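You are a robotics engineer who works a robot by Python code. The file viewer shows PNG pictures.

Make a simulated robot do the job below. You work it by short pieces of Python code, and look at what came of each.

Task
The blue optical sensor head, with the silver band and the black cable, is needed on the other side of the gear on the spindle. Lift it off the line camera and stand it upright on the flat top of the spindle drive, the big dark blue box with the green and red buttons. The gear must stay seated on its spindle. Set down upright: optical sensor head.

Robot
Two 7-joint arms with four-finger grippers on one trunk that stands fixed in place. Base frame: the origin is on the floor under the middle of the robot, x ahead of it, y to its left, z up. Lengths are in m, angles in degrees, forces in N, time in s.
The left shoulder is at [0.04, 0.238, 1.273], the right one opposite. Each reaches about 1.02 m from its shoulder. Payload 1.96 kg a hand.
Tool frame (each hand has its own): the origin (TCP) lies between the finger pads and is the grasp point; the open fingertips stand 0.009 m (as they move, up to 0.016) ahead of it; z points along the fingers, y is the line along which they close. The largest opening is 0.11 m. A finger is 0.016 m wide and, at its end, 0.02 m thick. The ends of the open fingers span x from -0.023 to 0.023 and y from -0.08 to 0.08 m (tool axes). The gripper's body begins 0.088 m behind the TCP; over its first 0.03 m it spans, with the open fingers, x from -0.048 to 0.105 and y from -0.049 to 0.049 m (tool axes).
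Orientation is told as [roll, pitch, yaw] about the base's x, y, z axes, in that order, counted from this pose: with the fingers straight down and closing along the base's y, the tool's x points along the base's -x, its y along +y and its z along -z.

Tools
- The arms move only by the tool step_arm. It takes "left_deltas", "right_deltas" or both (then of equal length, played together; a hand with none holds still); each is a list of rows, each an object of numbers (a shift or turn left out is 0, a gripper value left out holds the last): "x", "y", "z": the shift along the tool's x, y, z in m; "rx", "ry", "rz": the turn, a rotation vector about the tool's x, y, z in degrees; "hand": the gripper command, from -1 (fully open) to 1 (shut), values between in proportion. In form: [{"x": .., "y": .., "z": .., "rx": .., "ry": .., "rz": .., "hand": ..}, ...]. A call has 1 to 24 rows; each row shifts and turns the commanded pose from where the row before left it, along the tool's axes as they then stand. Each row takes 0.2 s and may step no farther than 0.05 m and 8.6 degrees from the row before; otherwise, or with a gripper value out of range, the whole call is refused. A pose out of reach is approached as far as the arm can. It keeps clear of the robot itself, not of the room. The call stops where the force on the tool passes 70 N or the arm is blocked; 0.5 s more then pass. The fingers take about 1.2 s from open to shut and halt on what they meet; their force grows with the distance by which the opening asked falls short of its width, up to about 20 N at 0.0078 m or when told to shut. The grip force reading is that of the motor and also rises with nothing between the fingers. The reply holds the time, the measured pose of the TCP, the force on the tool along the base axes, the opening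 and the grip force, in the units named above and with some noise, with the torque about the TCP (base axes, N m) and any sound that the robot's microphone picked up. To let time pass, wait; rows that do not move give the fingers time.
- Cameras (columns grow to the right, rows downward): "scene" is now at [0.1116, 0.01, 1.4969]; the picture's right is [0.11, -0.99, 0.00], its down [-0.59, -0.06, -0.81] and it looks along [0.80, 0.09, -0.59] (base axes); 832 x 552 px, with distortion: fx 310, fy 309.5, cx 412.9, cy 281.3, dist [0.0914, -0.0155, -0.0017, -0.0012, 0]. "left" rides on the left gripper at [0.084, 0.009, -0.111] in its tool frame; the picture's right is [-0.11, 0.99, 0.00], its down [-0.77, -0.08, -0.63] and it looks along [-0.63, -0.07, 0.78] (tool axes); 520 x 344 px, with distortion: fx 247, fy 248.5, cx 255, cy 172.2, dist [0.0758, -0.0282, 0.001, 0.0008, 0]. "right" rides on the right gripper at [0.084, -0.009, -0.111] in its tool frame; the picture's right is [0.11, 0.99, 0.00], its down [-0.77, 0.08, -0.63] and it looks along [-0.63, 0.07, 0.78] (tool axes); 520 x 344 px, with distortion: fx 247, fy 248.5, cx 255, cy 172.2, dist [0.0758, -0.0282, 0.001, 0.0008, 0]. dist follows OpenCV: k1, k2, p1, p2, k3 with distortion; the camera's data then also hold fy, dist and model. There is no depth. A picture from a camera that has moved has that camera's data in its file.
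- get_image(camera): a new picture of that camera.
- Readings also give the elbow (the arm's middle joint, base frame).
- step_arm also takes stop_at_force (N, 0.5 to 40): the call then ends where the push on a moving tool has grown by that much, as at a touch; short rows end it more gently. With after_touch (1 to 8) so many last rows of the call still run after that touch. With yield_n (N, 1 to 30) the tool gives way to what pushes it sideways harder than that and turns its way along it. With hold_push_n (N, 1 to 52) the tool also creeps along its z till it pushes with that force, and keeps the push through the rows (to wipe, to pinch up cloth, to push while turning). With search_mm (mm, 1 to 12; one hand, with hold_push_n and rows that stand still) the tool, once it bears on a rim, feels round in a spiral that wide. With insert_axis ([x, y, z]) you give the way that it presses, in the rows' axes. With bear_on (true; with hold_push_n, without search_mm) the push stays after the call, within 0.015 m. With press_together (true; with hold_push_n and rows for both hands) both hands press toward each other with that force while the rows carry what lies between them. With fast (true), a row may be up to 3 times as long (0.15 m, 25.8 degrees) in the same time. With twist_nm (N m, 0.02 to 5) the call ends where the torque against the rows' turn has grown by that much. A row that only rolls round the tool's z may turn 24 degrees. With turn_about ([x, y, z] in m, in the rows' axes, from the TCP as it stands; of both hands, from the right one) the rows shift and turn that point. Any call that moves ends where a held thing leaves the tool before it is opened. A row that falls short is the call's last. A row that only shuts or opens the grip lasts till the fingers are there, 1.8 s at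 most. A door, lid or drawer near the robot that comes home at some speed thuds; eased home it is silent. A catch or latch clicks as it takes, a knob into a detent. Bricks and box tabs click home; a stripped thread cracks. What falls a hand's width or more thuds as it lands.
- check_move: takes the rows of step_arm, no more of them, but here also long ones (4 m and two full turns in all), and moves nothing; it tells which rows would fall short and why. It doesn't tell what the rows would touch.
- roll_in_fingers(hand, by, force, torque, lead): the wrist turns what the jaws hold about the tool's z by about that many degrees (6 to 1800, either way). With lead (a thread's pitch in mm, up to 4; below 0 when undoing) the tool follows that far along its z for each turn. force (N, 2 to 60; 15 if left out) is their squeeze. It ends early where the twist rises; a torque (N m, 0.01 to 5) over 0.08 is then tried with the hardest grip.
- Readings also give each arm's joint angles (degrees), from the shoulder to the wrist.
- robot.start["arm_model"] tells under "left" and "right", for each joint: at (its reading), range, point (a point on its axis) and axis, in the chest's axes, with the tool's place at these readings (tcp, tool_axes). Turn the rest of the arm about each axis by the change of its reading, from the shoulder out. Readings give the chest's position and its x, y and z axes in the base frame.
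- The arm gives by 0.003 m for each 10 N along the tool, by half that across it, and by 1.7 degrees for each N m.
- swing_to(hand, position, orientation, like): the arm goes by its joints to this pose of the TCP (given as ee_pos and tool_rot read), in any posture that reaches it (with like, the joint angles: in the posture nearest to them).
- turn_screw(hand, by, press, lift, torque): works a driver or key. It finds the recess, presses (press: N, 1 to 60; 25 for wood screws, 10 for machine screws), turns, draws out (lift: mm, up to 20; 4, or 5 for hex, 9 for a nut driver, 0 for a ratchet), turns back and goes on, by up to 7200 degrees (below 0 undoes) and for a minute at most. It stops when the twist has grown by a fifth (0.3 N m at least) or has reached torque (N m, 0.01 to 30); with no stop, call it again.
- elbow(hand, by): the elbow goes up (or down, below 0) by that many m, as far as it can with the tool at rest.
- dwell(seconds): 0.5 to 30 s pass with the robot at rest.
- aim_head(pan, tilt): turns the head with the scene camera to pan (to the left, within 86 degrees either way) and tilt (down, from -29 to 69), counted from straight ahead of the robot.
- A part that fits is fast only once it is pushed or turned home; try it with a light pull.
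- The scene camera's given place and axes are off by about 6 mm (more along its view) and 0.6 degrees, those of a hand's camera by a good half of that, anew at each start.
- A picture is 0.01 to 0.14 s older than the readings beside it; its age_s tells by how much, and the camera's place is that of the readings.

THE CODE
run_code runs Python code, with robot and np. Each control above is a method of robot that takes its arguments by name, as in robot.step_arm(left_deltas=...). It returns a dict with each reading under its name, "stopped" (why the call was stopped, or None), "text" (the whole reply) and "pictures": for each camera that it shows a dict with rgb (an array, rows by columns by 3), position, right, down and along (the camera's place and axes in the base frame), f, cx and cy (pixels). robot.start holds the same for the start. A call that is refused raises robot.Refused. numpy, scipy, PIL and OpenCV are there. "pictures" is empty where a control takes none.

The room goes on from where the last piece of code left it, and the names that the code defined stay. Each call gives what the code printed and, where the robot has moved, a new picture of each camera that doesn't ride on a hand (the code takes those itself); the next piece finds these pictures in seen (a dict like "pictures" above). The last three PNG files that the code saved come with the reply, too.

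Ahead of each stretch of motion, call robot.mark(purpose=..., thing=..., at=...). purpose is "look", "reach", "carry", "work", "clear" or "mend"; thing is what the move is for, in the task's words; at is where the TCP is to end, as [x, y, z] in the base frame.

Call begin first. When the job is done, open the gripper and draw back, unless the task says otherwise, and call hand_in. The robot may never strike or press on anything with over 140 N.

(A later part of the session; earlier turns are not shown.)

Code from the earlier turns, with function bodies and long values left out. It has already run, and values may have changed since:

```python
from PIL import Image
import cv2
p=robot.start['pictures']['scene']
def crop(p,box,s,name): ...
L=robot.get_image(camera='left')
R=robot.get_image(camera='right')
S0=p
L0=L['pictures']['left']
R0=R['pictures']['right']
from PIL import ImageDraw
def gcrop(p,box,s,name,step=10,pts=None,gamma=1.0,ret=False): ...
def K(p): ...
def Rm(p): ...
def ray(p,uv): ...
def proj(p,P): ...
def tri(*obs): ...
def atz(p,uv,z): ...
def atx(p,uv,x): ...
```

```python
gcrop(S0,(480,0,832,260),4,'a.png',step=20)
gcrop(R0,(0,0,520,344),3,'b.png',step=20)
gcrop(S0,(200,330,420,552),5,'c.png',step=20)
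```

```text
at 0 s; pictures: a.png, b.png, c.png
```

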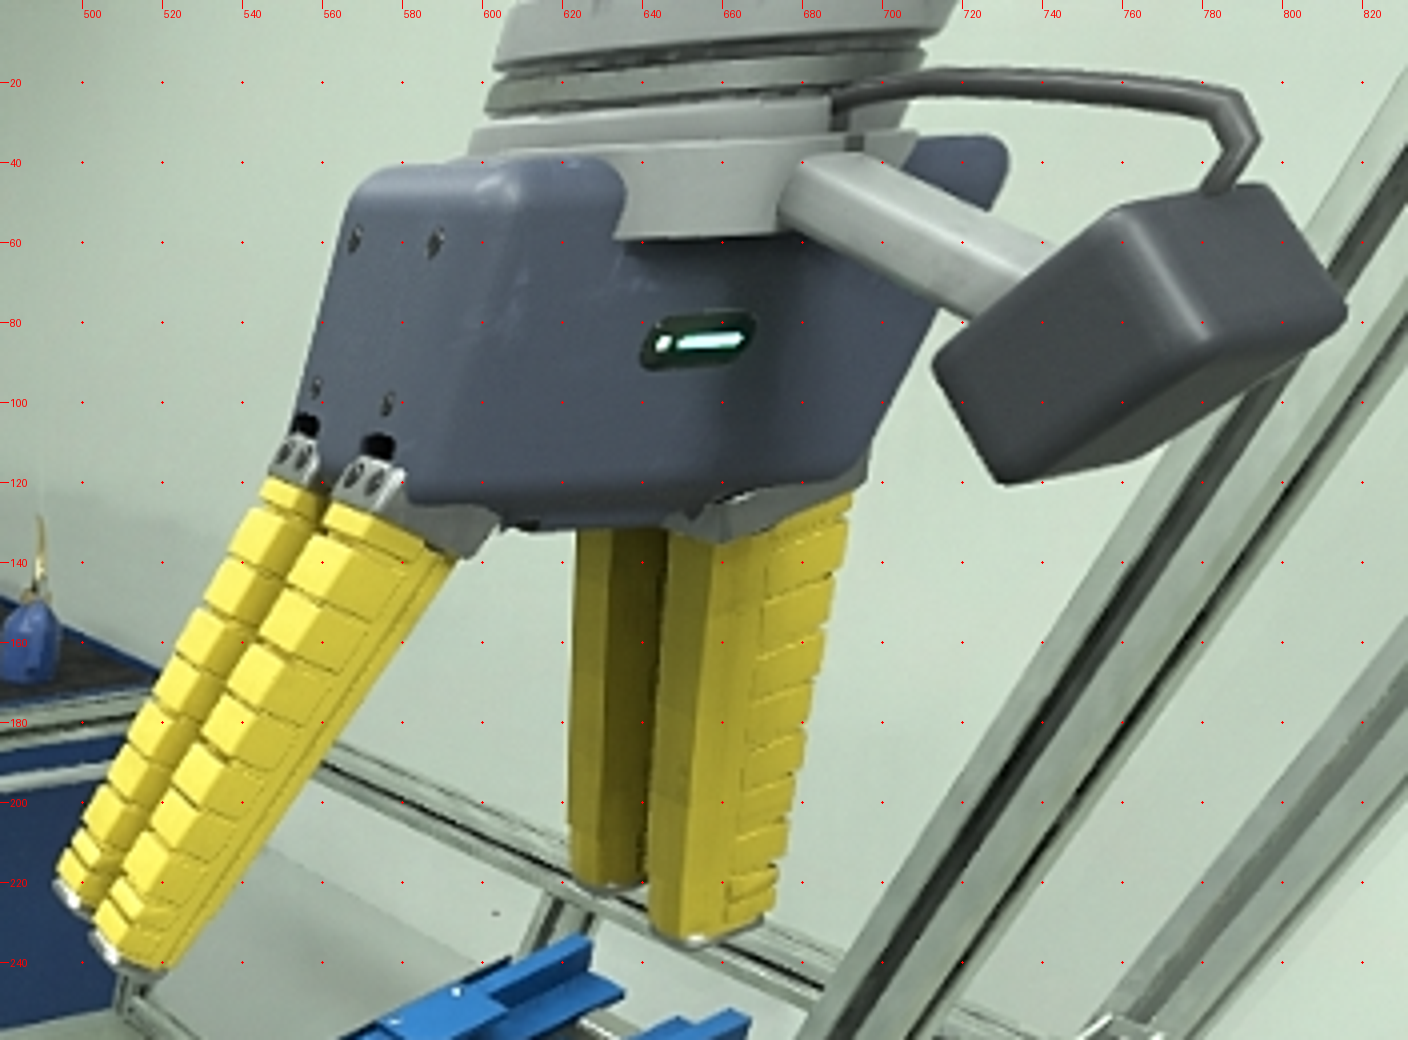

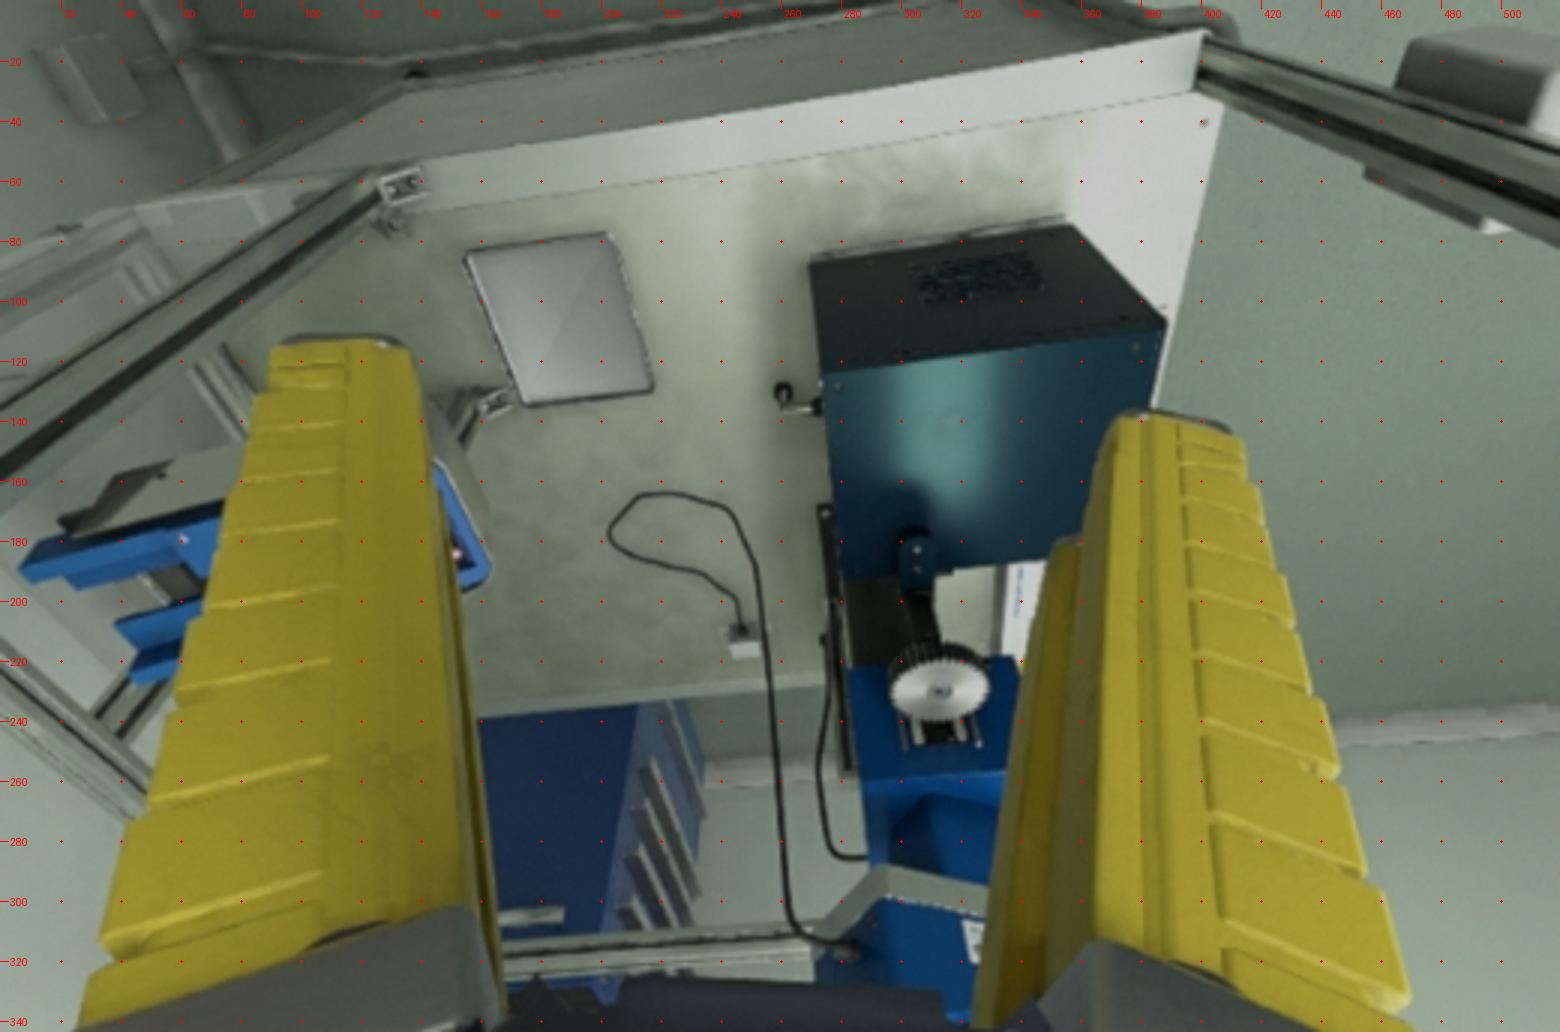

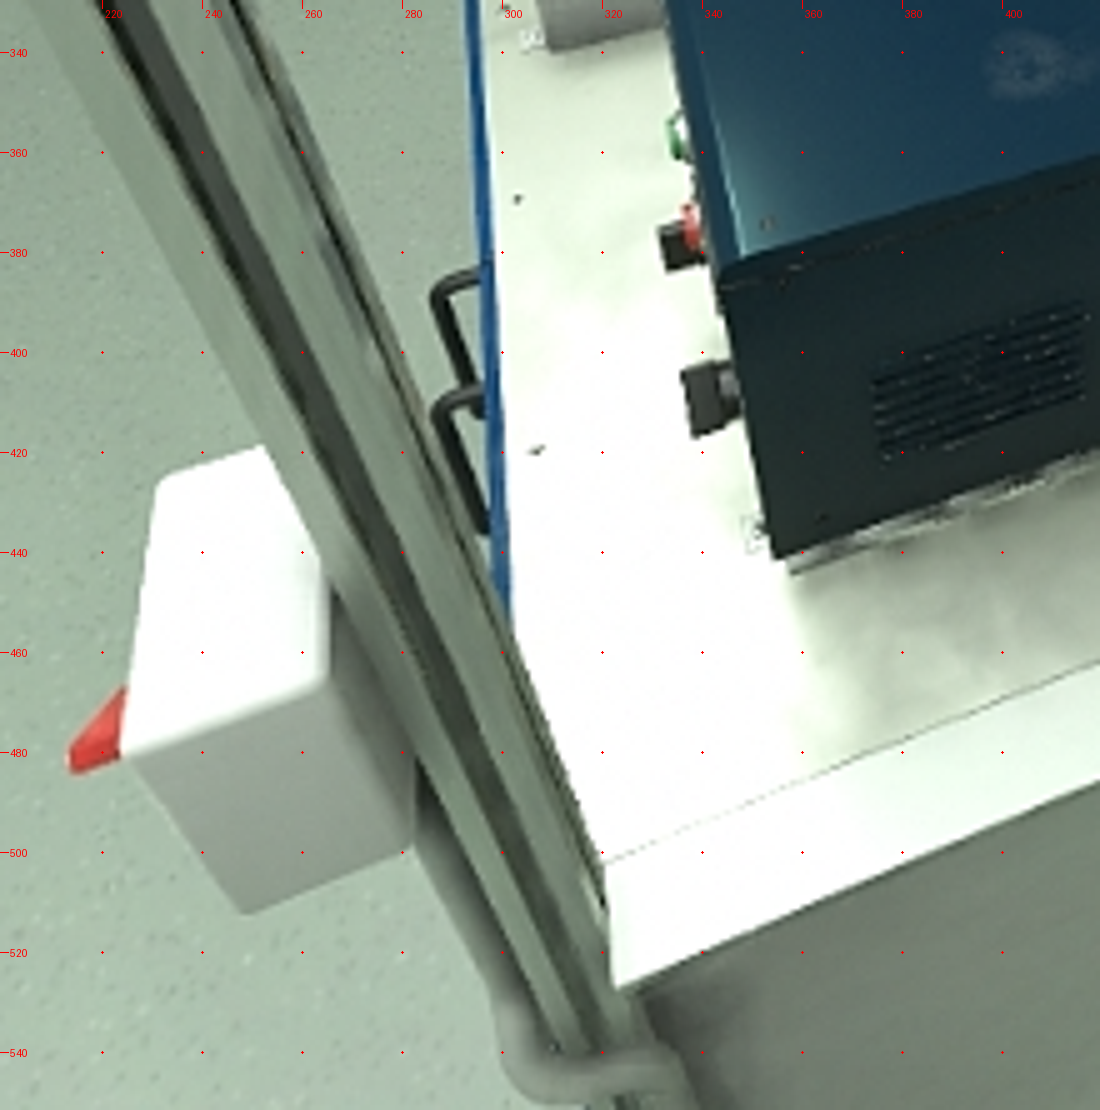

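```python
from scipy.spatial.transform import Rotation as Ro, Slerp
from scipy.optimize import least_squares
np.set_printoptions(precision=4,suppress=True,linewidth=150)
R00=np.diag([-1.,1,-1])
def rot(rpy): return Ro.from_euler('xyz',rpy,degrees=True).as_matrix()@R00
def rpy(Rr): return Ro.from_matrix(Rr@R00.T).as_euler('xyz',degrees=True)
st=robot.start
Pr=np.array(st['right_ee_pos']);Rr=rot(st['right_tool_rot'])
def intool(p,uv,x,P=Pr,Rt=Rr):
    o,d=ray(p,uv);o=Rt.T@(o-P);d=Rt.T@d
    return o+d*(x-o[0])/d[0]
for uv in [(128,113),(135,116),(138,124),(141,150),(144,180),(148,220),(152,260),(156,300),(90,116),(34,313)]: print(uv,intool(R0,uv,.023))
for uv in [(380,138),(373,140),(371,150),(370,180),(369,220),(367,260),(365,312),(414,146),(469,333)]: print(uv,intool(R0,uv,.023))
for uv in [(521,242),(527,235),(545,208),(570,172),(594,139),(649,230),(651,200),(658,136)]: print(uv,intool(S0,uv,.023))
print('rail corner',tri((S0,(322.5,527)),(R0,(401.5,10))))
print('rail corner2',tri((S0,(320.5,502)),(R0,(398,29))))
print('bracket',tri((S0,(594,408)),(R0,(133,61))))
print('gear2',atz(S0,(575,279),1.05), tri((S0,(551.5,278.5)),(R0,(151.5,184))))
# post bearing lines
for n,pp,uvs in (('S',S0,[(5,0),(97,0),(205,330),(248,330),(600,395),(832,25),(612,405),(832,75)]),('R',R0,[(519,62),(519,81),(0,134),(0,160)])):
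    for uv in uvs:
        o,d=ray(pp,uv);print(n,uv,o[:2],np.degrees(np.arctan2(d[1],d[0])).round(1))
```

```text
(128, 113) [ 0.023  -0.0654  0.002 ]
(135, 116) [ 0.023  -0.0613 -0.0002]
(138, 124) [ 0.023  -0.0575 -0.0074]
(141, 150) [ 0.023  -0.0493 -0.0274]
(144, 180) [ 0.023  -0.0423 -0.0449]
(148, 220) [ 0.023  -0.0352 -0.0622]
(152, 260) [ 0.023  -0.0299 -0.075 ]
(156, 300) [ 0.023  -0.0259 -0.0847]
(90, 116) [ 0.023  -0.0794 -0.0047]
(34, 313) [ 0.023  -0.0495 -0.0879]
(380, 138) [0.023  0.0624 0.0015]
(373, 140) [ 0.023   0.0577 -0.0013]
(371, 150) [ 0.023   0.053  -0.0111]
(370, 180) [ 0.023   0.044  -0.0341]
(369, 220) [ 0.023   0.0356 -0.0557]
(367, 260) [ 0.023   0.0293 -0.0709]
(365, 312) [ 0.023   0.0236 -0.0849]
(414, 146) [ 0.023   0.0776 -0.0037]
(469, 333) [ 0.023   0.0471 -0.0879]
(521, 242) [0.023  0.0622 0.006 ]
(527, 235) [ 0.023   0.058  -0.0015]
(545, 208) [ 0.023   0.0476 -0.0284]
(570, 172) [ 0.023   0.0348 -0.0598]
(594, 139) [ 0.023   0.0238 -0.0847]
(649, 230) [ 0.023  -0.0616  0.0003]
(651, 200) [ 0.023  -0.0486 -0.0305]
(658, 136) [ 0.023  -0.0277 -0.0841]
rail corner (array([0.3228, 0.2128, 0.734 ]), [array([-1.1, -1.9]), array([-0.6, -1.6])])
rail corner2 (array([0.3589, 0.2292, 0.7393]), [array([-0.8, -1.3]), array([-0.5, -1.1])])
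bracket (array([ 0.6381, -0.4046,  0.739 ]), [array([-0.3, -0.2]), array([-0.3, -0.2])])
gear2 [ 0.7702 -0.3117  1.05  ] (array([ 0.7644, -0.2558,  1.0523]), [array([-0.4, -0.3]), array([-0.3, -0.4])])
S (5, 0) [0.1116 0.01  ] 48.5
S (97, 0) [0.1116 0.01  ] 41.7
S (205, 330) [0.1116 0.01  ] 48.2
S (248, 330) [0.1116 0.01  ] 42.1
S (600, 395) [0.1116 0.01  ] -38.1
S (832, 25) [0.1116 0.01  ] -38.0
S (612, 405) [0.1116 0.01  ] -40.6
S (832, 75) [0.1116 0.01  ] -40.1
R (519, 62) [ 0.3485 -0.1493] 91.1
R (519, 81) [ 0.3485 -0.1493] 88.2
R (0, 134) [ 0.3485 -0.1493] -44.9
R (0, 160) [ 0.3485 -0.1493] -41.5
at 0 s; pictures: none, as the robot has not moved
```

```python
AM=st['arm_model']['right'];CH=np.array(st['chest position'])
def fk(q):
    Rc=np.eye(3);t=np.zeros(3);pts=[]
    for i in range(7):
        a=np.array(AM['axis'][i]);a=a/np.linalg.norm(a);pt=np.array(AM['point'][i])
        pts.append(Rc@pt+t+CH)
        Ri=Ro.from_rotvec(a*np.radians(q[i]-AM['at'][i])).as_matrix()
        t=t+Rc@(pt-Ri@pt);Rc=Rc@Ri
    return Rc@np.array(AM['tcp'])+t+CH,Rc@np.array(AM['tool_axes']).T,np.array(pts)
lim=np.array(AM['range'])
def ik(P,Rt,q0,w=1e-4):
    def f(q):
        p_,R_,_=fk(q);return np.r_[(p_-P)*5,Ro.from_matrix(R_@Rt.T).as_rotvec(),w*(q-q0)]
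    r=least_squares(f,np.clip(q0,lim[:,0]+1,lim[:,1]-1),bounds=(lim[:,0],lim[:,1]))
    return r.x,np.linalg.norm(r.fun[:6])
def Rside(yaw,tilt):
    B=np.array([[0,0,1.],[0,-1,0],[1,0,0]]).T
    return Ro.from_euler('yz',[tilt,yaw],degrees=True).as_matrix()@B
q0=np.array(st['right_joint angles']);print(fk(q0))
rng=np.random.default_rng(0)
for name,P,Rt in (('grasp',[.87,.178,1.168],Rside(-2,5)),('place',[.607,.102,1.007],Rside(25,5))):
    print(name,rpy(Rt))
    for k in range(10):
        qq=q0 if k==0 else rng.uniform(lim[:,0],lim[:,1])
        q,e=ik(np.array(P),Rt,qq)
        if e<2e-3: print(k,q.round(0),fk(q)[2][3])
# averaged pictures
def avg(cam,n=8):
    ps=[robot.get_image(camera=cam)['pictures'][cam] for _ in range(n)]
    o=dict(ps[-1]);o['rgb']=np.mean([x['rgb'] for x in ps],0).round().astype(np.uint8)
    for k in('position','right','down','along'):o[k]=np.mean([x[k] for x in ps],0)
    return o
S1=avg('scene');L1=avg('left');R1=avg('right')
gcrop(L1,(10,155,110,260),10,'a.png',gamma=.8)
gcrop(S1,(340,145,440,285),10,'b.png',gamma=.7)
```

```text
(array([ 0.4285, -0.1229,  1.3516]), array([[-0.9804, -0.1973, -0.0023],
       [-0.1973,  0.9804,  0.0011],
       [ 0.0021,  0.0016, -1.    ]]), array([[ 0.0391, -0.1602,  1.2738],
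       [ 0.0391, -0.2374,  1.2738],
       [ 0.1303, -0.3098,  1.3377],
       [ 0.3564, -0.4508,  1.499 ],
       [ 0.3973, -0.3507,  1.5378],
       [ 0.4289, -0.1232,  1.5795],
       [ 0.4288, -0.1231,  1.5245]]))
grasp [  0.  85. 178.]
1 [ 80. -13. -86.  50. 152.  76.  68.] [ 0.4566 -0.1041  1.2044]
6 [  61.  -23.  -38.   50.  -27.  -62. -102.] [ 0.4016 -0.046   1.1039]
7 [  61.  -23.  -38.   50.  -27.  -62. -102.] [ 0.4016 -0.046   1.1039]
place [  -0.   85. -155.]
0 [  23.    5.  -49.  112.   -9.  -57. -126.] [ 0.2293 -0.2507  0.8731]
1 [   8.  -15.  -26.  112.    6.  -47. -172.] [ 0.1249 -0.1115  0.857 ]
5 [  4. -23. -19. 112.  14. -46. 170.] [ 0.0981 -0.0547  0.8737]
8 [  4. -23. -19. 112.  14. -46. 170.] [ 0.0981 -0.0547  0.8737]
9 [  23.    6.  -50.  112.   -9.  -57. -124.] [ 0.2336 -0.2548  0.8753]
at 0 s; pictures: a.png, b.png
```

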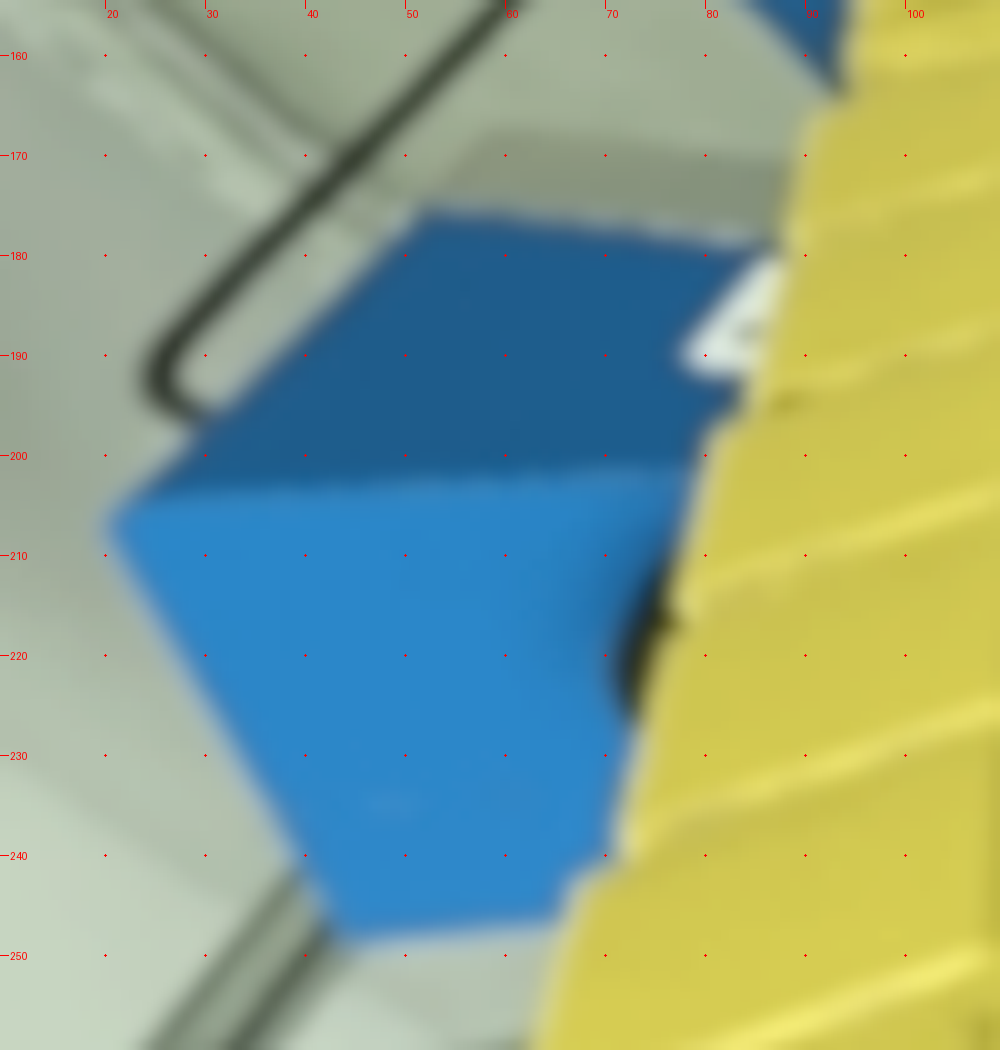

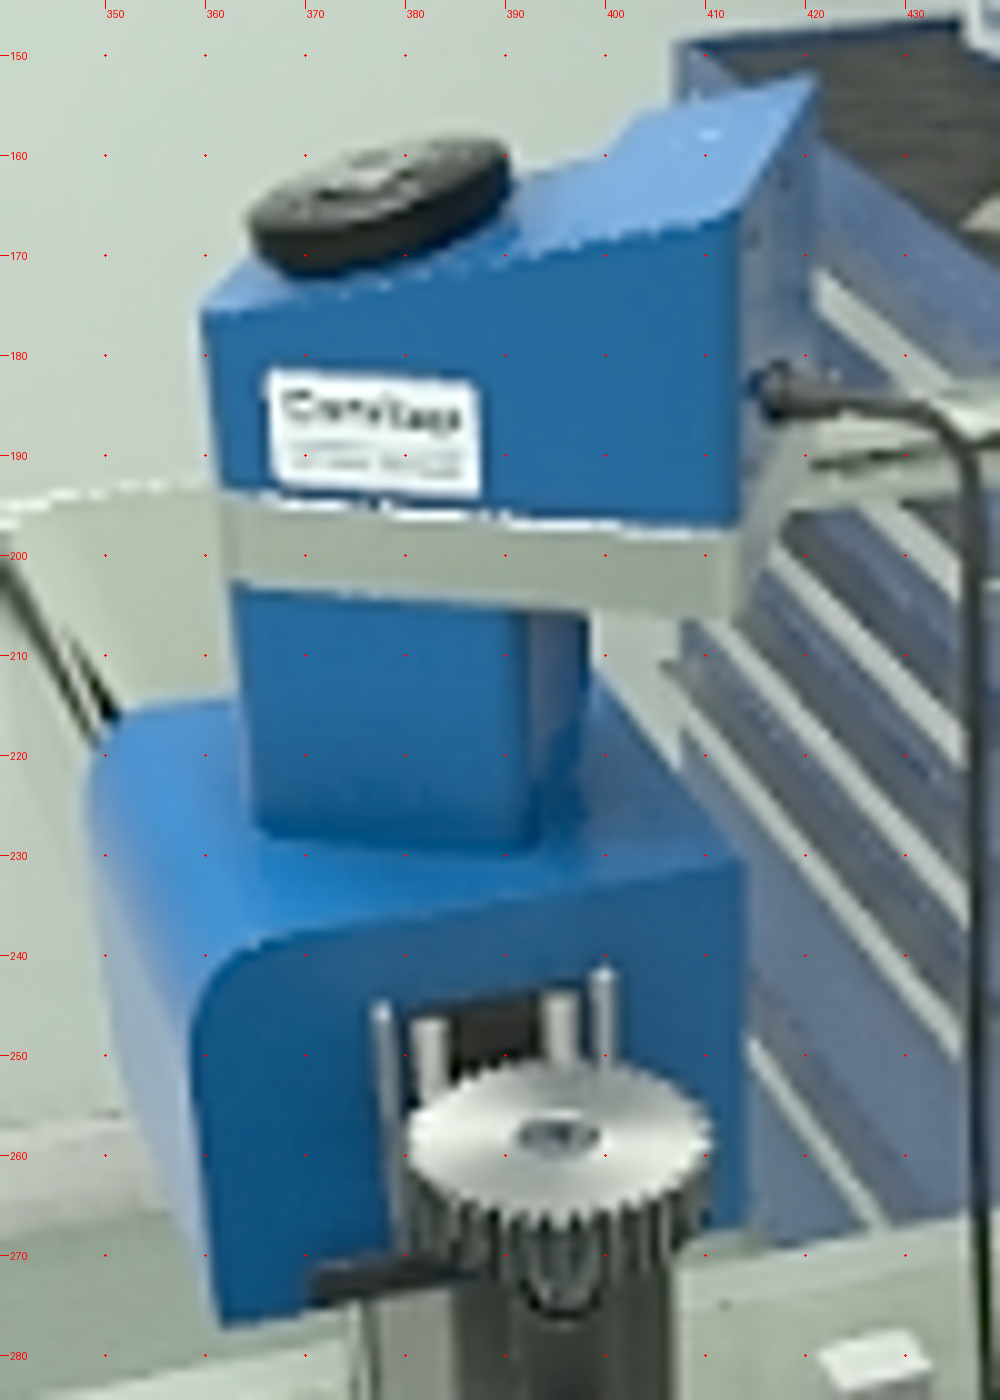

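```python
def ik3(P,Rt,q0,q3):
    def f(q):
        p_,R_,_=fk(q);return np.r_[(p_-P)*5,Ro.from_matrix(R_@Rt.T).as_rotvec(),.01*(q[2]-q3)]
    r=least_squares(f,q0);return r.x,np.linalg.norm(r.fun)
for name,P,Rt,qa in (('pre',[.76,.182,1.185],Rside(-2,5),[61,-23,-38,70,-27,-62,-102]),('grasp',[.87,.178,1.168],Rside(-2,5),[61,-23,-38,50,-27,-62,-102]),('place',[.607,.102,1.007],Rside(25,5),[23,5,-49,112,-9,-57,-126]),('place10',[.607,.102,1.007],Rside(10,5),[23,5,-49,112,-9,-57,-126])):
    print(name);q=np.array(qa,float)
    for q3 in (-40,-55,-70,-85,-100):
        q,e=ik3(np.array(P),Rt,q,q3);print(q.round(0),round(e,4),fk(q)[2][3])
qpre,e=ik3(np.array([.76,.182,1.185]),Rside(-2,5),np.array([61,-23,-38,70,-27,-62,-102.]),-75)
for s in np.linspace(0,1,11):
    P_,R_,pts=fk(q0+(qpre-q0)*s);print(round(s,1),P_,'z',R_[:,2].round(2),'x',R_[:,0].round(2),'wr',pts[5].round(3),'el',pts[3].round(3))
# head yaw from horizontal edges
for n,pp,a,b,z in (('S band top',S1,(362,193.9),(411,197.4),1.219),('S band bot',S1,(364,202.9),(397,205.5),1.198),('S foot',S1,(368,228),(391,229.5),1.129),('R band top',R1,(296,298.8),(327,305),1.219),('R band bot',R1,(296,287.5),(328,294.7),1.198),('R foot',R1,(310,263.8),(331,268.2),1.129),('L band top',L1,(53,175.2),(86,178.8),1.219),('L top right',L1,(20,207),(43,248),1.292),('R side band',R1,(292,288.5),(274.5,305.5),1.198),('S top right',S1,(413.5,165.3),(421,152),1.292)):
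    A=atz(pp,a,z);B=atz(pp,b,z);d=B-A;print(n,A,B,round((np.degrees(np.arctan2(d[1],d[0]))+45)%90-45,1))
```

```text
pre
[  48.  -23.  -40.   78.  -22.  -80. -110.] 0.0 [ 0.3543 -0.0458  1.0272]
[ 57. -15. -55.  78.  -6. -92. -93.] 0.0 [ 0.4041 -0.0974  1.0638]
[  68.  -10.  -70.   78.   10. -100.  -77.] 0.0 [ 0.4422 -0.1322  1.1208]
[  78.   -7.  -85.   78.   26. -105.  -61.] 0.0 [ 0.4656 -0.1482  1.1896]
[  89.   -8. -100.   78.   39. -105.  -47.] 0.0 [ 0.473  -0.145   1.2628]
grasp
[  62.  -22.  -40.   50.  -25.  -63. -100.] 0.0 [ 0.4053 -0.0506  1.1067]
[ 67. -18. -55.  50. -12. -69. -90.] 0.0 [ 0.427  -0.0769  1.13  ]
[ 73. -15. -70.  50.   2. -74. -80.] 0.0 [ 0.4444 -0.0951  1.1625]
[ 80. -13. -85.  50.  14. -76. -70.] 0.0 [ 0.4559 -0.1037  1.2008]
[  86.  -14. -100.   50.   26.  -76.  -61.] 0.0 [ 0.4604 -0.102   1.2413]
place
[  16.   -2.  -40.  112.   -5.  -52. -142.] 0.0 [ 0.1867 -0.2039  0.8567]
[  27.    9.  -55.  112.  -10.  -61. -116.] 0.0 [ 0.2583 -0.2766  0.89  ]
[ 39.  15. -70. 112.  -9. -70. -95.] 0.0 [ 0.3235 -0.3196  0.9432]
[ 52.  17. -85. 112.  -6. -79. -77.] 0.0 [ 0.3795 -0.3378  1.0074]
[  64.   17. -100.  112.   -1.  -88.  -60.] 0.0 [ 0.4258 -0.3343  1.0789]
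place10
[  12.  -11.  -40.  109.  -27.  -58. -130.] 0.0 [ 0.1569 -0.1358  0.8582]
[  24.    0.  -55.  109.  -22.  -75. -107.] 0.0 [ 0.239  -0.2134  0.8783]
[ 37.   7. -70. 109. -12. -89. -87.] 0.0 [ 0.3148 -0.2605  0.9269]
[  50.   10.  -85.  109.   -1. -102.  -68.] 0.0 [ 0.3793 -0.2808  0.9922]
[  63.    9. -100.  109.   12. -113.  -49.] 0.0 [ 0.4305 -0.2768  1.0685]
0.0 [ 0.4285 -0.1229  1.3516] z [-0.  0. -1.] x [-0.98 -0.2   0.  ] wr [ 0.429 -0.123  1.58 ] el [ 0.356 -0.451  1.499]
0.1 [ 0.4501 -0.0313  1.3336] z [-0.04  0.27 -0.96] x [-0.96 -0.27 -0.03] wr [ 0.46  -0.093  1.553] el [ 0.388 -0.422  1.476]
0.2 [0.4599 0.0642 1.3344] z [-0.12  0.56 -0.82] x [-0.97 -0.26 -0.03] wr [ 0.488 -0.063  1.522] el [ 0.417 -0.392  1.448]
0.3 [0.4708 0.1506 1.3564] z [-0.18  0.8  -0.57] x [-0.98 -0.19  0.04] wr [ 0.512 -0.032  1.487] el [ 0.441 -0.362  1.416]
0.4 [0.4964 0.2176 1.3913] z [-0.15  0.96 -0.26] x [-0.98 -0.1   0.18] wr [ 0.531 -0.     1.449] el [ 0.46  -0.331  1.38 ]
0.5 [0.5438 0.2592 1.4229] z [-0.    1.    0.06] x [-0.92 -0.03  0.39] wr [0.544 0.032 1.41 ] el [ 0.473 -0.299  1.341]
0.6 [0.6094 0.2747 1.4332] z [0.25 0.93 0.28] x [-0.79  0.02  0.61] wr [0.553 0.064 1.368] el [ 0.481 -0.267  1.301]
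0.7 [0.6798 0.2678 1.4101] z [0.54 0.76 0.37] x [-0.59  0.03  0.81] wr [0.556 0.096 1.327] el [ 0.483 -0.235  1.26 ]
0.8 [0.7369 0.245  1.3524] z [0.8  0.52 0.3 ] x [-0.36  0.02  0.93] wr [0.554 0.127 1.285] el [ 0.478 -0.203  1.22 ]
0.9 [0.7655 0.2139 1.2712] z [0.96 0.24 0.12] x [-0.12 -0.    0.99] wr [0.546 0.159 1.244] el [ 0.468 -0.171  1.18 ]
1.0 [0.76  0.182 1.185] z [ 1.   -0.03 -0.09] x [ 0.09 -0.    1.  ] wr [0.533 0.19  1.205] el [ 0.452 -0.14   1.143]
S band top [0.8338 0.2132 1.219 ] [0.8259 0.0925 1.219 ] -3.7
S band bot [0.8303 0.2096 1.198 ] [0.8242 0.1266 1.198 ] -4.2
S foot [0.8334 0.2066 1.129 ] [0.832  0.1458 1.129 ] -1.3
R band top [0.834  0.0946 1.219 ] [0.8381 0.1682 1.219 ] -3.2
R band bot [0.829  0.0956 1.198 ] [0.8353 0.1747 1.198 ] -4.6
R foot [0.8378 0.1464 1.129 ] [0.839  0.2033 1.129 ] -1.2
L band top [0.8335 0.0886 1.219 ] [0.8371 0.1426 1.219 ] -3.8
L top right [0.8379 0.0825 1.292 ] [0.9479 0.0719 1.292 ] -5.5
R side band [0.8357 0.0892 1.198 ] [0.9221 0.0807 1.198 ] -5.6
S top right [0.8268 0.0866 1.292 ] [0.9397 0.0798 1.292 ] -3.4
at 0 s; pictures: none, as the robot has not moved
```

```python
HP=np.array([[x,y,.012] for x in(-.023,.023) for y in(-.08,.08)]+[[x,y,z] for x in(-.048,.048) for y in(-.05,.05) for z in(-.088,-.17)]+[[.125,y,z] for y in(-.035,.02) for z in(-.09,-.16)])
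Pl=np.array(st['left_ee_pos']);Rl=rot(st['left_tool_rot']);LP=HP@Rl.T+Pl
def evalsw(P,yaw,tilt,q3):
    P=np.array(P);qe,e=ik3(P,Rside(yaw,tilt),qpre,q3);dev=0;cp=9;cl=9;ln=0;last=None;zm=0
    u=(P-Pr)/np.linalg.norm(P-Pr)
    for s in np.linspace(0,1,41):
        P_,R_,pts=fk(q0+(qe-q0)*s);w=HP@R_.T+P_
        d=P_-Pr;dev=max(dev,np.linalg.norm(d-u*(d@u)));zm=max(zm,P_[2])
        cp=min(cp,np.linalg.norm(w[:,:2]-[.344,.243],axis=1).min()-.022)
        cl=min(cl,np.linalg.norm(w[:,None]-LP[None],axis=2).min())
        if last is not None: ln+=np.linalg.norm(P_-last)
        last=P_
    print(P,yaw,tilt,qe.round(0),'dev %.3f post %.3f left %.3f len %.3f zmax %.3f'%(dev,cp,cl,ln,zm));return qe
for P,yaw,tilt in (([.76,.185,1.18],-4,5),([.72,.16,1.19],4,8),([.70,.13,1.2],10,10)):
    for q3 in(-45,-60,-75,-90): evalsw(P,yaw,tilt,q3)
```

```text
[0.76  0.185 1.18 ] -4 5 [  51.  -21.  -45.   76.  -19.  -85. -103.] dev 0.332 post 0.049 left 0.008 len 0.955 zmax 1.485
[0.76  0.185 1.18 ] -4 5 [ 61. -14. -60.  76.  -2. -96. -86.] dev 0.305 post 0.069 left 0.032 len 0.899 zmax 1.458
[0.76  0.185 1.18 ] -4 5 [  71.  -10.  -75.   76.   15. -104.  -70.] dev 0.282 post 0.080 left 0.054 len 0.857 zmax 1.433
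[0.76  0.185 1.18 ] -4 5 [  81.   -9.  -90.   76.   31. -107.  -55.] dev 0.263 post 0.085 left 0.076 len 0.823 zmax 1.407
[0.72 0.16 1.19] 4 8 [  48.  -16.  -45.   92.   -5.  -90. -112.] dev 0.329 post 0.015 left 0.044 len 0.935 zmax 1.485
[0.72 0.16 1.19] 4 8 [  59.   -7.  -60.   92.   10. -100.  -91.] dev 0.299 post 0.044 left 0.054 len 0.865 zmax 1.457
[0.72 0.16 1.19] 4 8 [  71.   -2.  -75.   92.   24. -106.  -72.] dev 0.276 post 0.063 left 0.068 len 0.816 zmax 1.433
[0.72 0.16 1.19] 4 8 [  83.   -1.  -90.   92.   36. -108.  -56.] dev 0.259 post 0.068 left 0.085 len 0.780 zmax 1.407
[0.7  0.13 1.2 ] 10 10 [  49.  -10.  -45.  102.    8.  -95. -114.] dev 0.325 post 0.012 left 0.075 len 0.919 zmax 1.492
[0.7  0.13 1.2 ] 10 10 [  60.   -0.  -60.  102.   20. -101.  -93.] dev 0.295 post 0.038 left 0.085 len 0.841 zmax 1.461
[0.7  0.13 1.2 ] 10 10 [  73.    5.  -75.  102.   30. -104.  -74.] dev 0.273 post 0.053 left 0.094 len 0.786 zmax 1.435
[0.7  0.13 1.2 ] 10 10 [  86.    6.  -90.  102.   38. -104.  -59.] dev 0.256 post 0.056 left 0.106 len 0.747 zmax 1.408
at 0 s; pictures: none, as the robot has not moved
```

```python
from scipy.optimize import minimize
Ppre=np.array([.765,.184,1.182]);Rpre=Rside(-4,5)
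qpre,e=ik3(Ppre,Rpre,qpre,-80);print(qpre)
def path(qm,n=9): return [q0+(qm-q0)*s for s in np.linspace(0,1,n)]+[qm+(qpre-qm)*s for s in np.linspace(0,1,n)[1:]]
def cost(qm):
    F=[fk(q) for q in path(qm,6)]
    ln=sum(np.linalg.norm(F[i+1][0]-F[i][0]) for i in range(len(F)-1))
    an=sum(Ro.from_matrix(F[i+1][1]@F[i][1].T).magnitude() for i in range(len(F)-1))
    return ln+.1*an+5e-6*(np.sum((qm-q0)**2)+np.sum((qm-qpre)**2))+1e-3*(qm[5]+22)**2
r=minimize(cost,(q0+qpre)/2,method='L-BFGS-B',bounds=lim+[5,-5]);qm=r.x;print(qm,r.fun)
for q in path(qm):
    P_,R_,pts=fk(q);w=HP@R_.T+P_
    print(P_.round(3),'z',R_[:,2].round(2),'x',R_[:,0].round(2),'el',pts[3].round(3),'post %.3f'%(np.linalg.norm(w[:,:2]-[.344,.243],axis=1).min()-.022),'zmin %.3f'%w[:,2].min())
def mkrows(P0,R0_,poses,hand=None):
    rows=[];P,Rc=np.array(P0),R0_
    for Pn,Rn in poses:
        d=Rc.T@(np.array(Pn)-P);rv=Ro.from_matrix(Rc.T@Rn).as_rotvec(degrees=True)
        rows.append(dict(zip(('x','y','z','rx','ry','rz'),map(float,np.r_[d,rv]))));P,Rc=np.array(Pn),Rn
    if hand is not None: rows[0]['hand']=hand
    return rows
poses=[fk(q)[:2] for q in path(qm)[1:]]+[([.872,.176,1.168],Rside(-4,5)),([.86,.176,1.2],Rside(-4,5)),([.62,.11,1.2],Rside(25,5)),([.607,.102,1.007],Rside(25,5))]
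print(robot.check_move(right_deltas=mkrows(Pr,Rr,poses))['text'])
```

```text
[  74.7754   -9.328   -80.       74.7312   20.382  -104.2557  -65.3209]
[ 83.2278  25.9557 -95.2684 101.2626 -37.122  -21.5448 -99.0991] 1.1886247069857396
[ 0.428 -0.123  1.352] z [-0.  0. -1.] x [-0.98 -0.2   0.  ] el [ 0.356 -0.451  1.499] post 0.274 zmin 1.339
[ 0.456 -0.073  1.316] z [-0.03  0.2  -0.98] x [-0.97 -0.22 -0.01] el [ 0.379 -0.445  1.47 ] post 0.231 zmin 1.288
[ 0.477 -0.019  1.287] z [-0.07  0.41 -0.91] x [-0.98 -0.2  -0.01] el [ 0.398 -0.439  1.439] post 0.190 zmin 1.243
[0.496 0.034 1.268] z [-0.1   0.61 -0.78] x [-0.99 -0.14  0.02] el [ 0.415 -0.433  1.406] post 0.164 zmin 1.208
[0.518 0.079 1.257] z [-0.09  0.79 -0.61] x [-0.99 -0.04  0.09] el [ 0.429 -0.426  1.371] post 0.165 zmin 1.185
[0.547 0.113 1.25 ] z [-0.03  0.91 -0.41] x [-0.98  0.06  0.21] el [ 0.439 -0.42   1.335] post 0.193 zmin 1.169
[0.585 0.132 1.241] z [ 0.1   0.97 -0.21] x [-0.92  0.17  0.35] el [ 0.445 -0.414  1.298] post 0.188 zmin 1.157
[0.629 0.134 1.223] z [ 0.28  0.96 -0.04] x [-0.82  0.26  0.5 ] el [ 0.449 -0.408  1.26 ] post 0.189 zmin 1.142
[0.673 0.12  1.193] z [0.49 0.87 0.07] x [-0.69  0.33  0.64] el [ 0.448 -0.402  1.222] post 0.211 zmin 1.112
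[0.703 0.136 1.213] z [0.59 0.79 0.15] x [-0.6   0.31  0.73] el [ 0.459 -0.369  1.214] post 0.221 zmin 1.119
[0.73  0.148 1.227] z [0.7  0.69 0.2 ] x [-0.51  0.28  0.81] el [ 0.466 -0.336  1.206] post 0.220 zmin 1.126
[0.752 0.157 1.234] z [0.79 0.57 0.22] x [-0.41  0.24  0.88] el [ 0.471 -0.303  1.198] post 0.223 zmin 1.133
[0.769 0.163 1.233] z [0.88 0.44 0.21] x [-0.31  0.18  0.93] el [ 0.474 -0.269  1.191] post 0.230 zmin 1.139
[0.779 0.167 1.227] z [0.94 0.3  0.16] x [-0.21  0.13  0.97] el [ 0.474 -0.235  1.184] post 0.238 zmin 1.143
[0.782 0.172 1.214] z [0.98 0.17 0.09] x [-0.11  0.08  0.99] el [ 0.471 -0.201  1.177] post 0.240 zmin 1.147
[0.777 0.177 1.199] z [1.   0.05 0.01] x [-0.01  0.03  1.  ] el [ 0.465 -0.167  1.171] post 0.239 zmin 1.148
[0.765 0.184 1.182] z [ 0.99 -0.07 -0.09] x [ 0.09 -0.01  1.  ] el [ 0.457 -0.134  1.166] post 0.229 zmin 1.142
every row is in reach
at 0 s; pictures: scene
```

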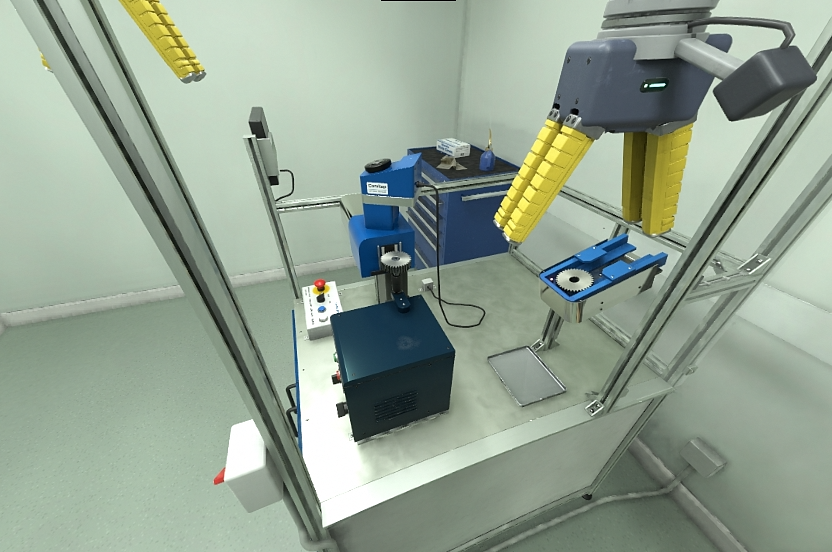

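```python
Ppre=np.array([.755,.184,1.185]);qpre,e=ik3(Ppre,Rpre,qpre,-80)
def cost2(qm):
    P_=fk(qm)[0];return cost(qm)+60*np.sum((P_-[.62,.09,1.255])**2)
r=minimize(cost2,qm,method='L-BFGS-B',bounds=lim+[5,-5]);qm=r.x;print(qm,qpre)
for q in path(qm):
    P_,R_,pts=fk(q);w=HP@R_.T+P_
    print(P_.round(3),'z',R_[:,2].round(2),'el',pts[3].round(3),'post %.3f'%(np.linalg.norm(w[:,:2]-[.344,.243],axis=1).min()-.022),'zmin %.3f xmax %.3f'%(w[:,2].min(),w[:,0].max()))
Pm,Rmid,_=fk(qm);print(Pm,rpy(Rmid),rpy(Rpre))
```

```text
[ 90.2293  32.1492 -97.2906 111.289  -39.1423 -21.479  -97.7881] [  74.7199   -9.0664  -80.       76.8427   21.5772 -106.7443  -64.5367]
[ 0.428 -0.123  1.352] z [-0.  0. -1.] el [ 0.356 -0.451  1.499] post 0.274 zmin 1.339 xmax 0.486
[ 0.452 -0.079  1.317] z [-0.01  0.19 -0.98] el [ 0.373 -0.45   1.474] post 0.235 zmin 1.290 xmax 0.513
[ 0.468 -0.031  1.291] z [-0.04  0.39 -0.92] el [ 0.388 -0.449  1.447] post 0.197 zmin 1.247 xmax 0.533
[0.481 0.016 1.275] z [-0.07  0.59 -0.8 ] el [ 0.401 -0.449  1.42 ] post 0.168 zmin 1.217 xmax 0.547
[0.495 0.057 1.269] z [-0.07  0.77 -0.64] el [ 0.412 -0.448  1.391] post 0.157 zmin 1.198 xmax 0.556
[0.516 0.088 1.269] z [-0.03  0.9  -0.44] el [ 0.42  -0.447  1.362] post 0.172 zmin 1.189 xmax 0.575
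[0.545 0.104 1.27 ] z [ 0.08  0.97 -0.23] el [ 0.426 -0.446  1.332] post 0.188 zmin 1.186 xmax 0.599
[0.582 0.105 1.266] z [ 0.23  0.97 -0.04] el [ 0.43  -0.446  1.302] post 0.194 zmin 1.183 xmax 0.638
[0.621 0.09  1.252] z [0.41 0.91 0.1 ] el [ 0.431 -0.445  1.271] post 0.204 zmin 1.167 xmax 0.682
[0.658 0.111 1.27 ] z [0.52 0.83 0.2 ] el [ 0.448 -0.409  1.259] post 0.203 zmin 1.169 xmax 0.720
[0.692 0.128 1.281] z [0.64 0.73 0.26] el [ 0.461 -0.371  1.245] post 0.214 zmin 1.171 xmax 0.753
[0.722 0.14  1.283] z [0.74 0.6  0.28] el [ 0.47  -0.333  1.231] post 0.211 zmin 1.171 xmax 0.778
[0.745 0.149 1.276] z [0.84 0.47 0.27] el [ 0.476 -0.294  1.217] post 0.215 zmin 1.171 xmax 0.795
[0.762 0.157 1.261] z [0.92 0.33 0.21] el [ 0.477 -0.254  1.203] post 0.222 zmin 1.168 xmax 0.802
[0.769 0.165 1.239] z [0.97 0.19 0.13] el [ 0.474 -0.214  1.189] post 0.228 zmin 1.165 xmax 0.798
[0.767 0.174 1.213] z [1.   0.05 0.03] el [ 0.468 -0.175  1.177] post 0.228 zmin 1.159 xmax 0.784
[0.755 0.184 1.185] z [ 0.99 -0.07 -0.09] el [ 0.457 -0.136  1.166] post 0.219 zmin 1.145 xmax 0.775
[0.6212 0.0901 1.2524] [ 97.0114  34.3454 -20.497 ] [  0.  85. 176.]
at 0 s; pictures: none, as the robot has not moved
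```

```python
def show(r):
    print('stopped',r['stopped'],'t',r['clock'])
    for k in('right_ee_pos','right_tool_rot','right_contact_force','right_ft_torque','right_grip_width','right_gripper_force','right_joint angles','right_elbow'):print(' ',k,r[k])
robot.mark(purpose='reach',thing='optical sensor head',at=[.872,.176,1.168])
r=robot.swing_to(hand='right',position=Pm.tolist(),orientation=rpy(Rmid).tolist(),like=qm.tolist());show(r)
if r['stopped'] is None and np.abs(np.array(r['right_joint angles'])-qm).max()<20:
    r=robot.swing_to(hand='right',position=Ppre.tolist(),orientation=rpy(Rpre).tolist(),like=qpre.tolist());show(r)
R2=avg('right',4);gcrop(R2,(0,0,520,344),3,'a.png',step=20,gamma=.8)
```

```text
stopped None t 4.4
  right_ee_pos [0.6203, 0.0888, 1.2515]
  right_tool_rot [96.9, 34.2, -20.5]
  right_contact_force [0.3, 0.1, -0.6]
  right_ft_torque [0.01, 0.05, 0.03]
  right_grip_width 0.11
  right_gripper_force 0.1
  right_joint angles [91.1, 32.1, -98.4, 111.3, -40.5, -21.9, -95.7]
  right_elbow [0.4287, -0.4451, 1.2762]
stopped None t 7.3
  right_ee_pos [0.7544, 0.1835, 1.1848]
  right_tool_rot [-1.4, 85.0, 174.8]
  right_contact_force [0.3, 0.6, 0.3]
  right_ft_torque [-0.04, 0.0, -0.03]
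  right_grip_width 0.11
  right_gripper_force 0.1
  right_joint angles [86.0, -8.6, -95.4, 77.1, 36.8, -108.5, -49.5]
  right_elbow [0.4694, -0.1405, 1.2395]
at 7 s; pictures: scene, a.png
```

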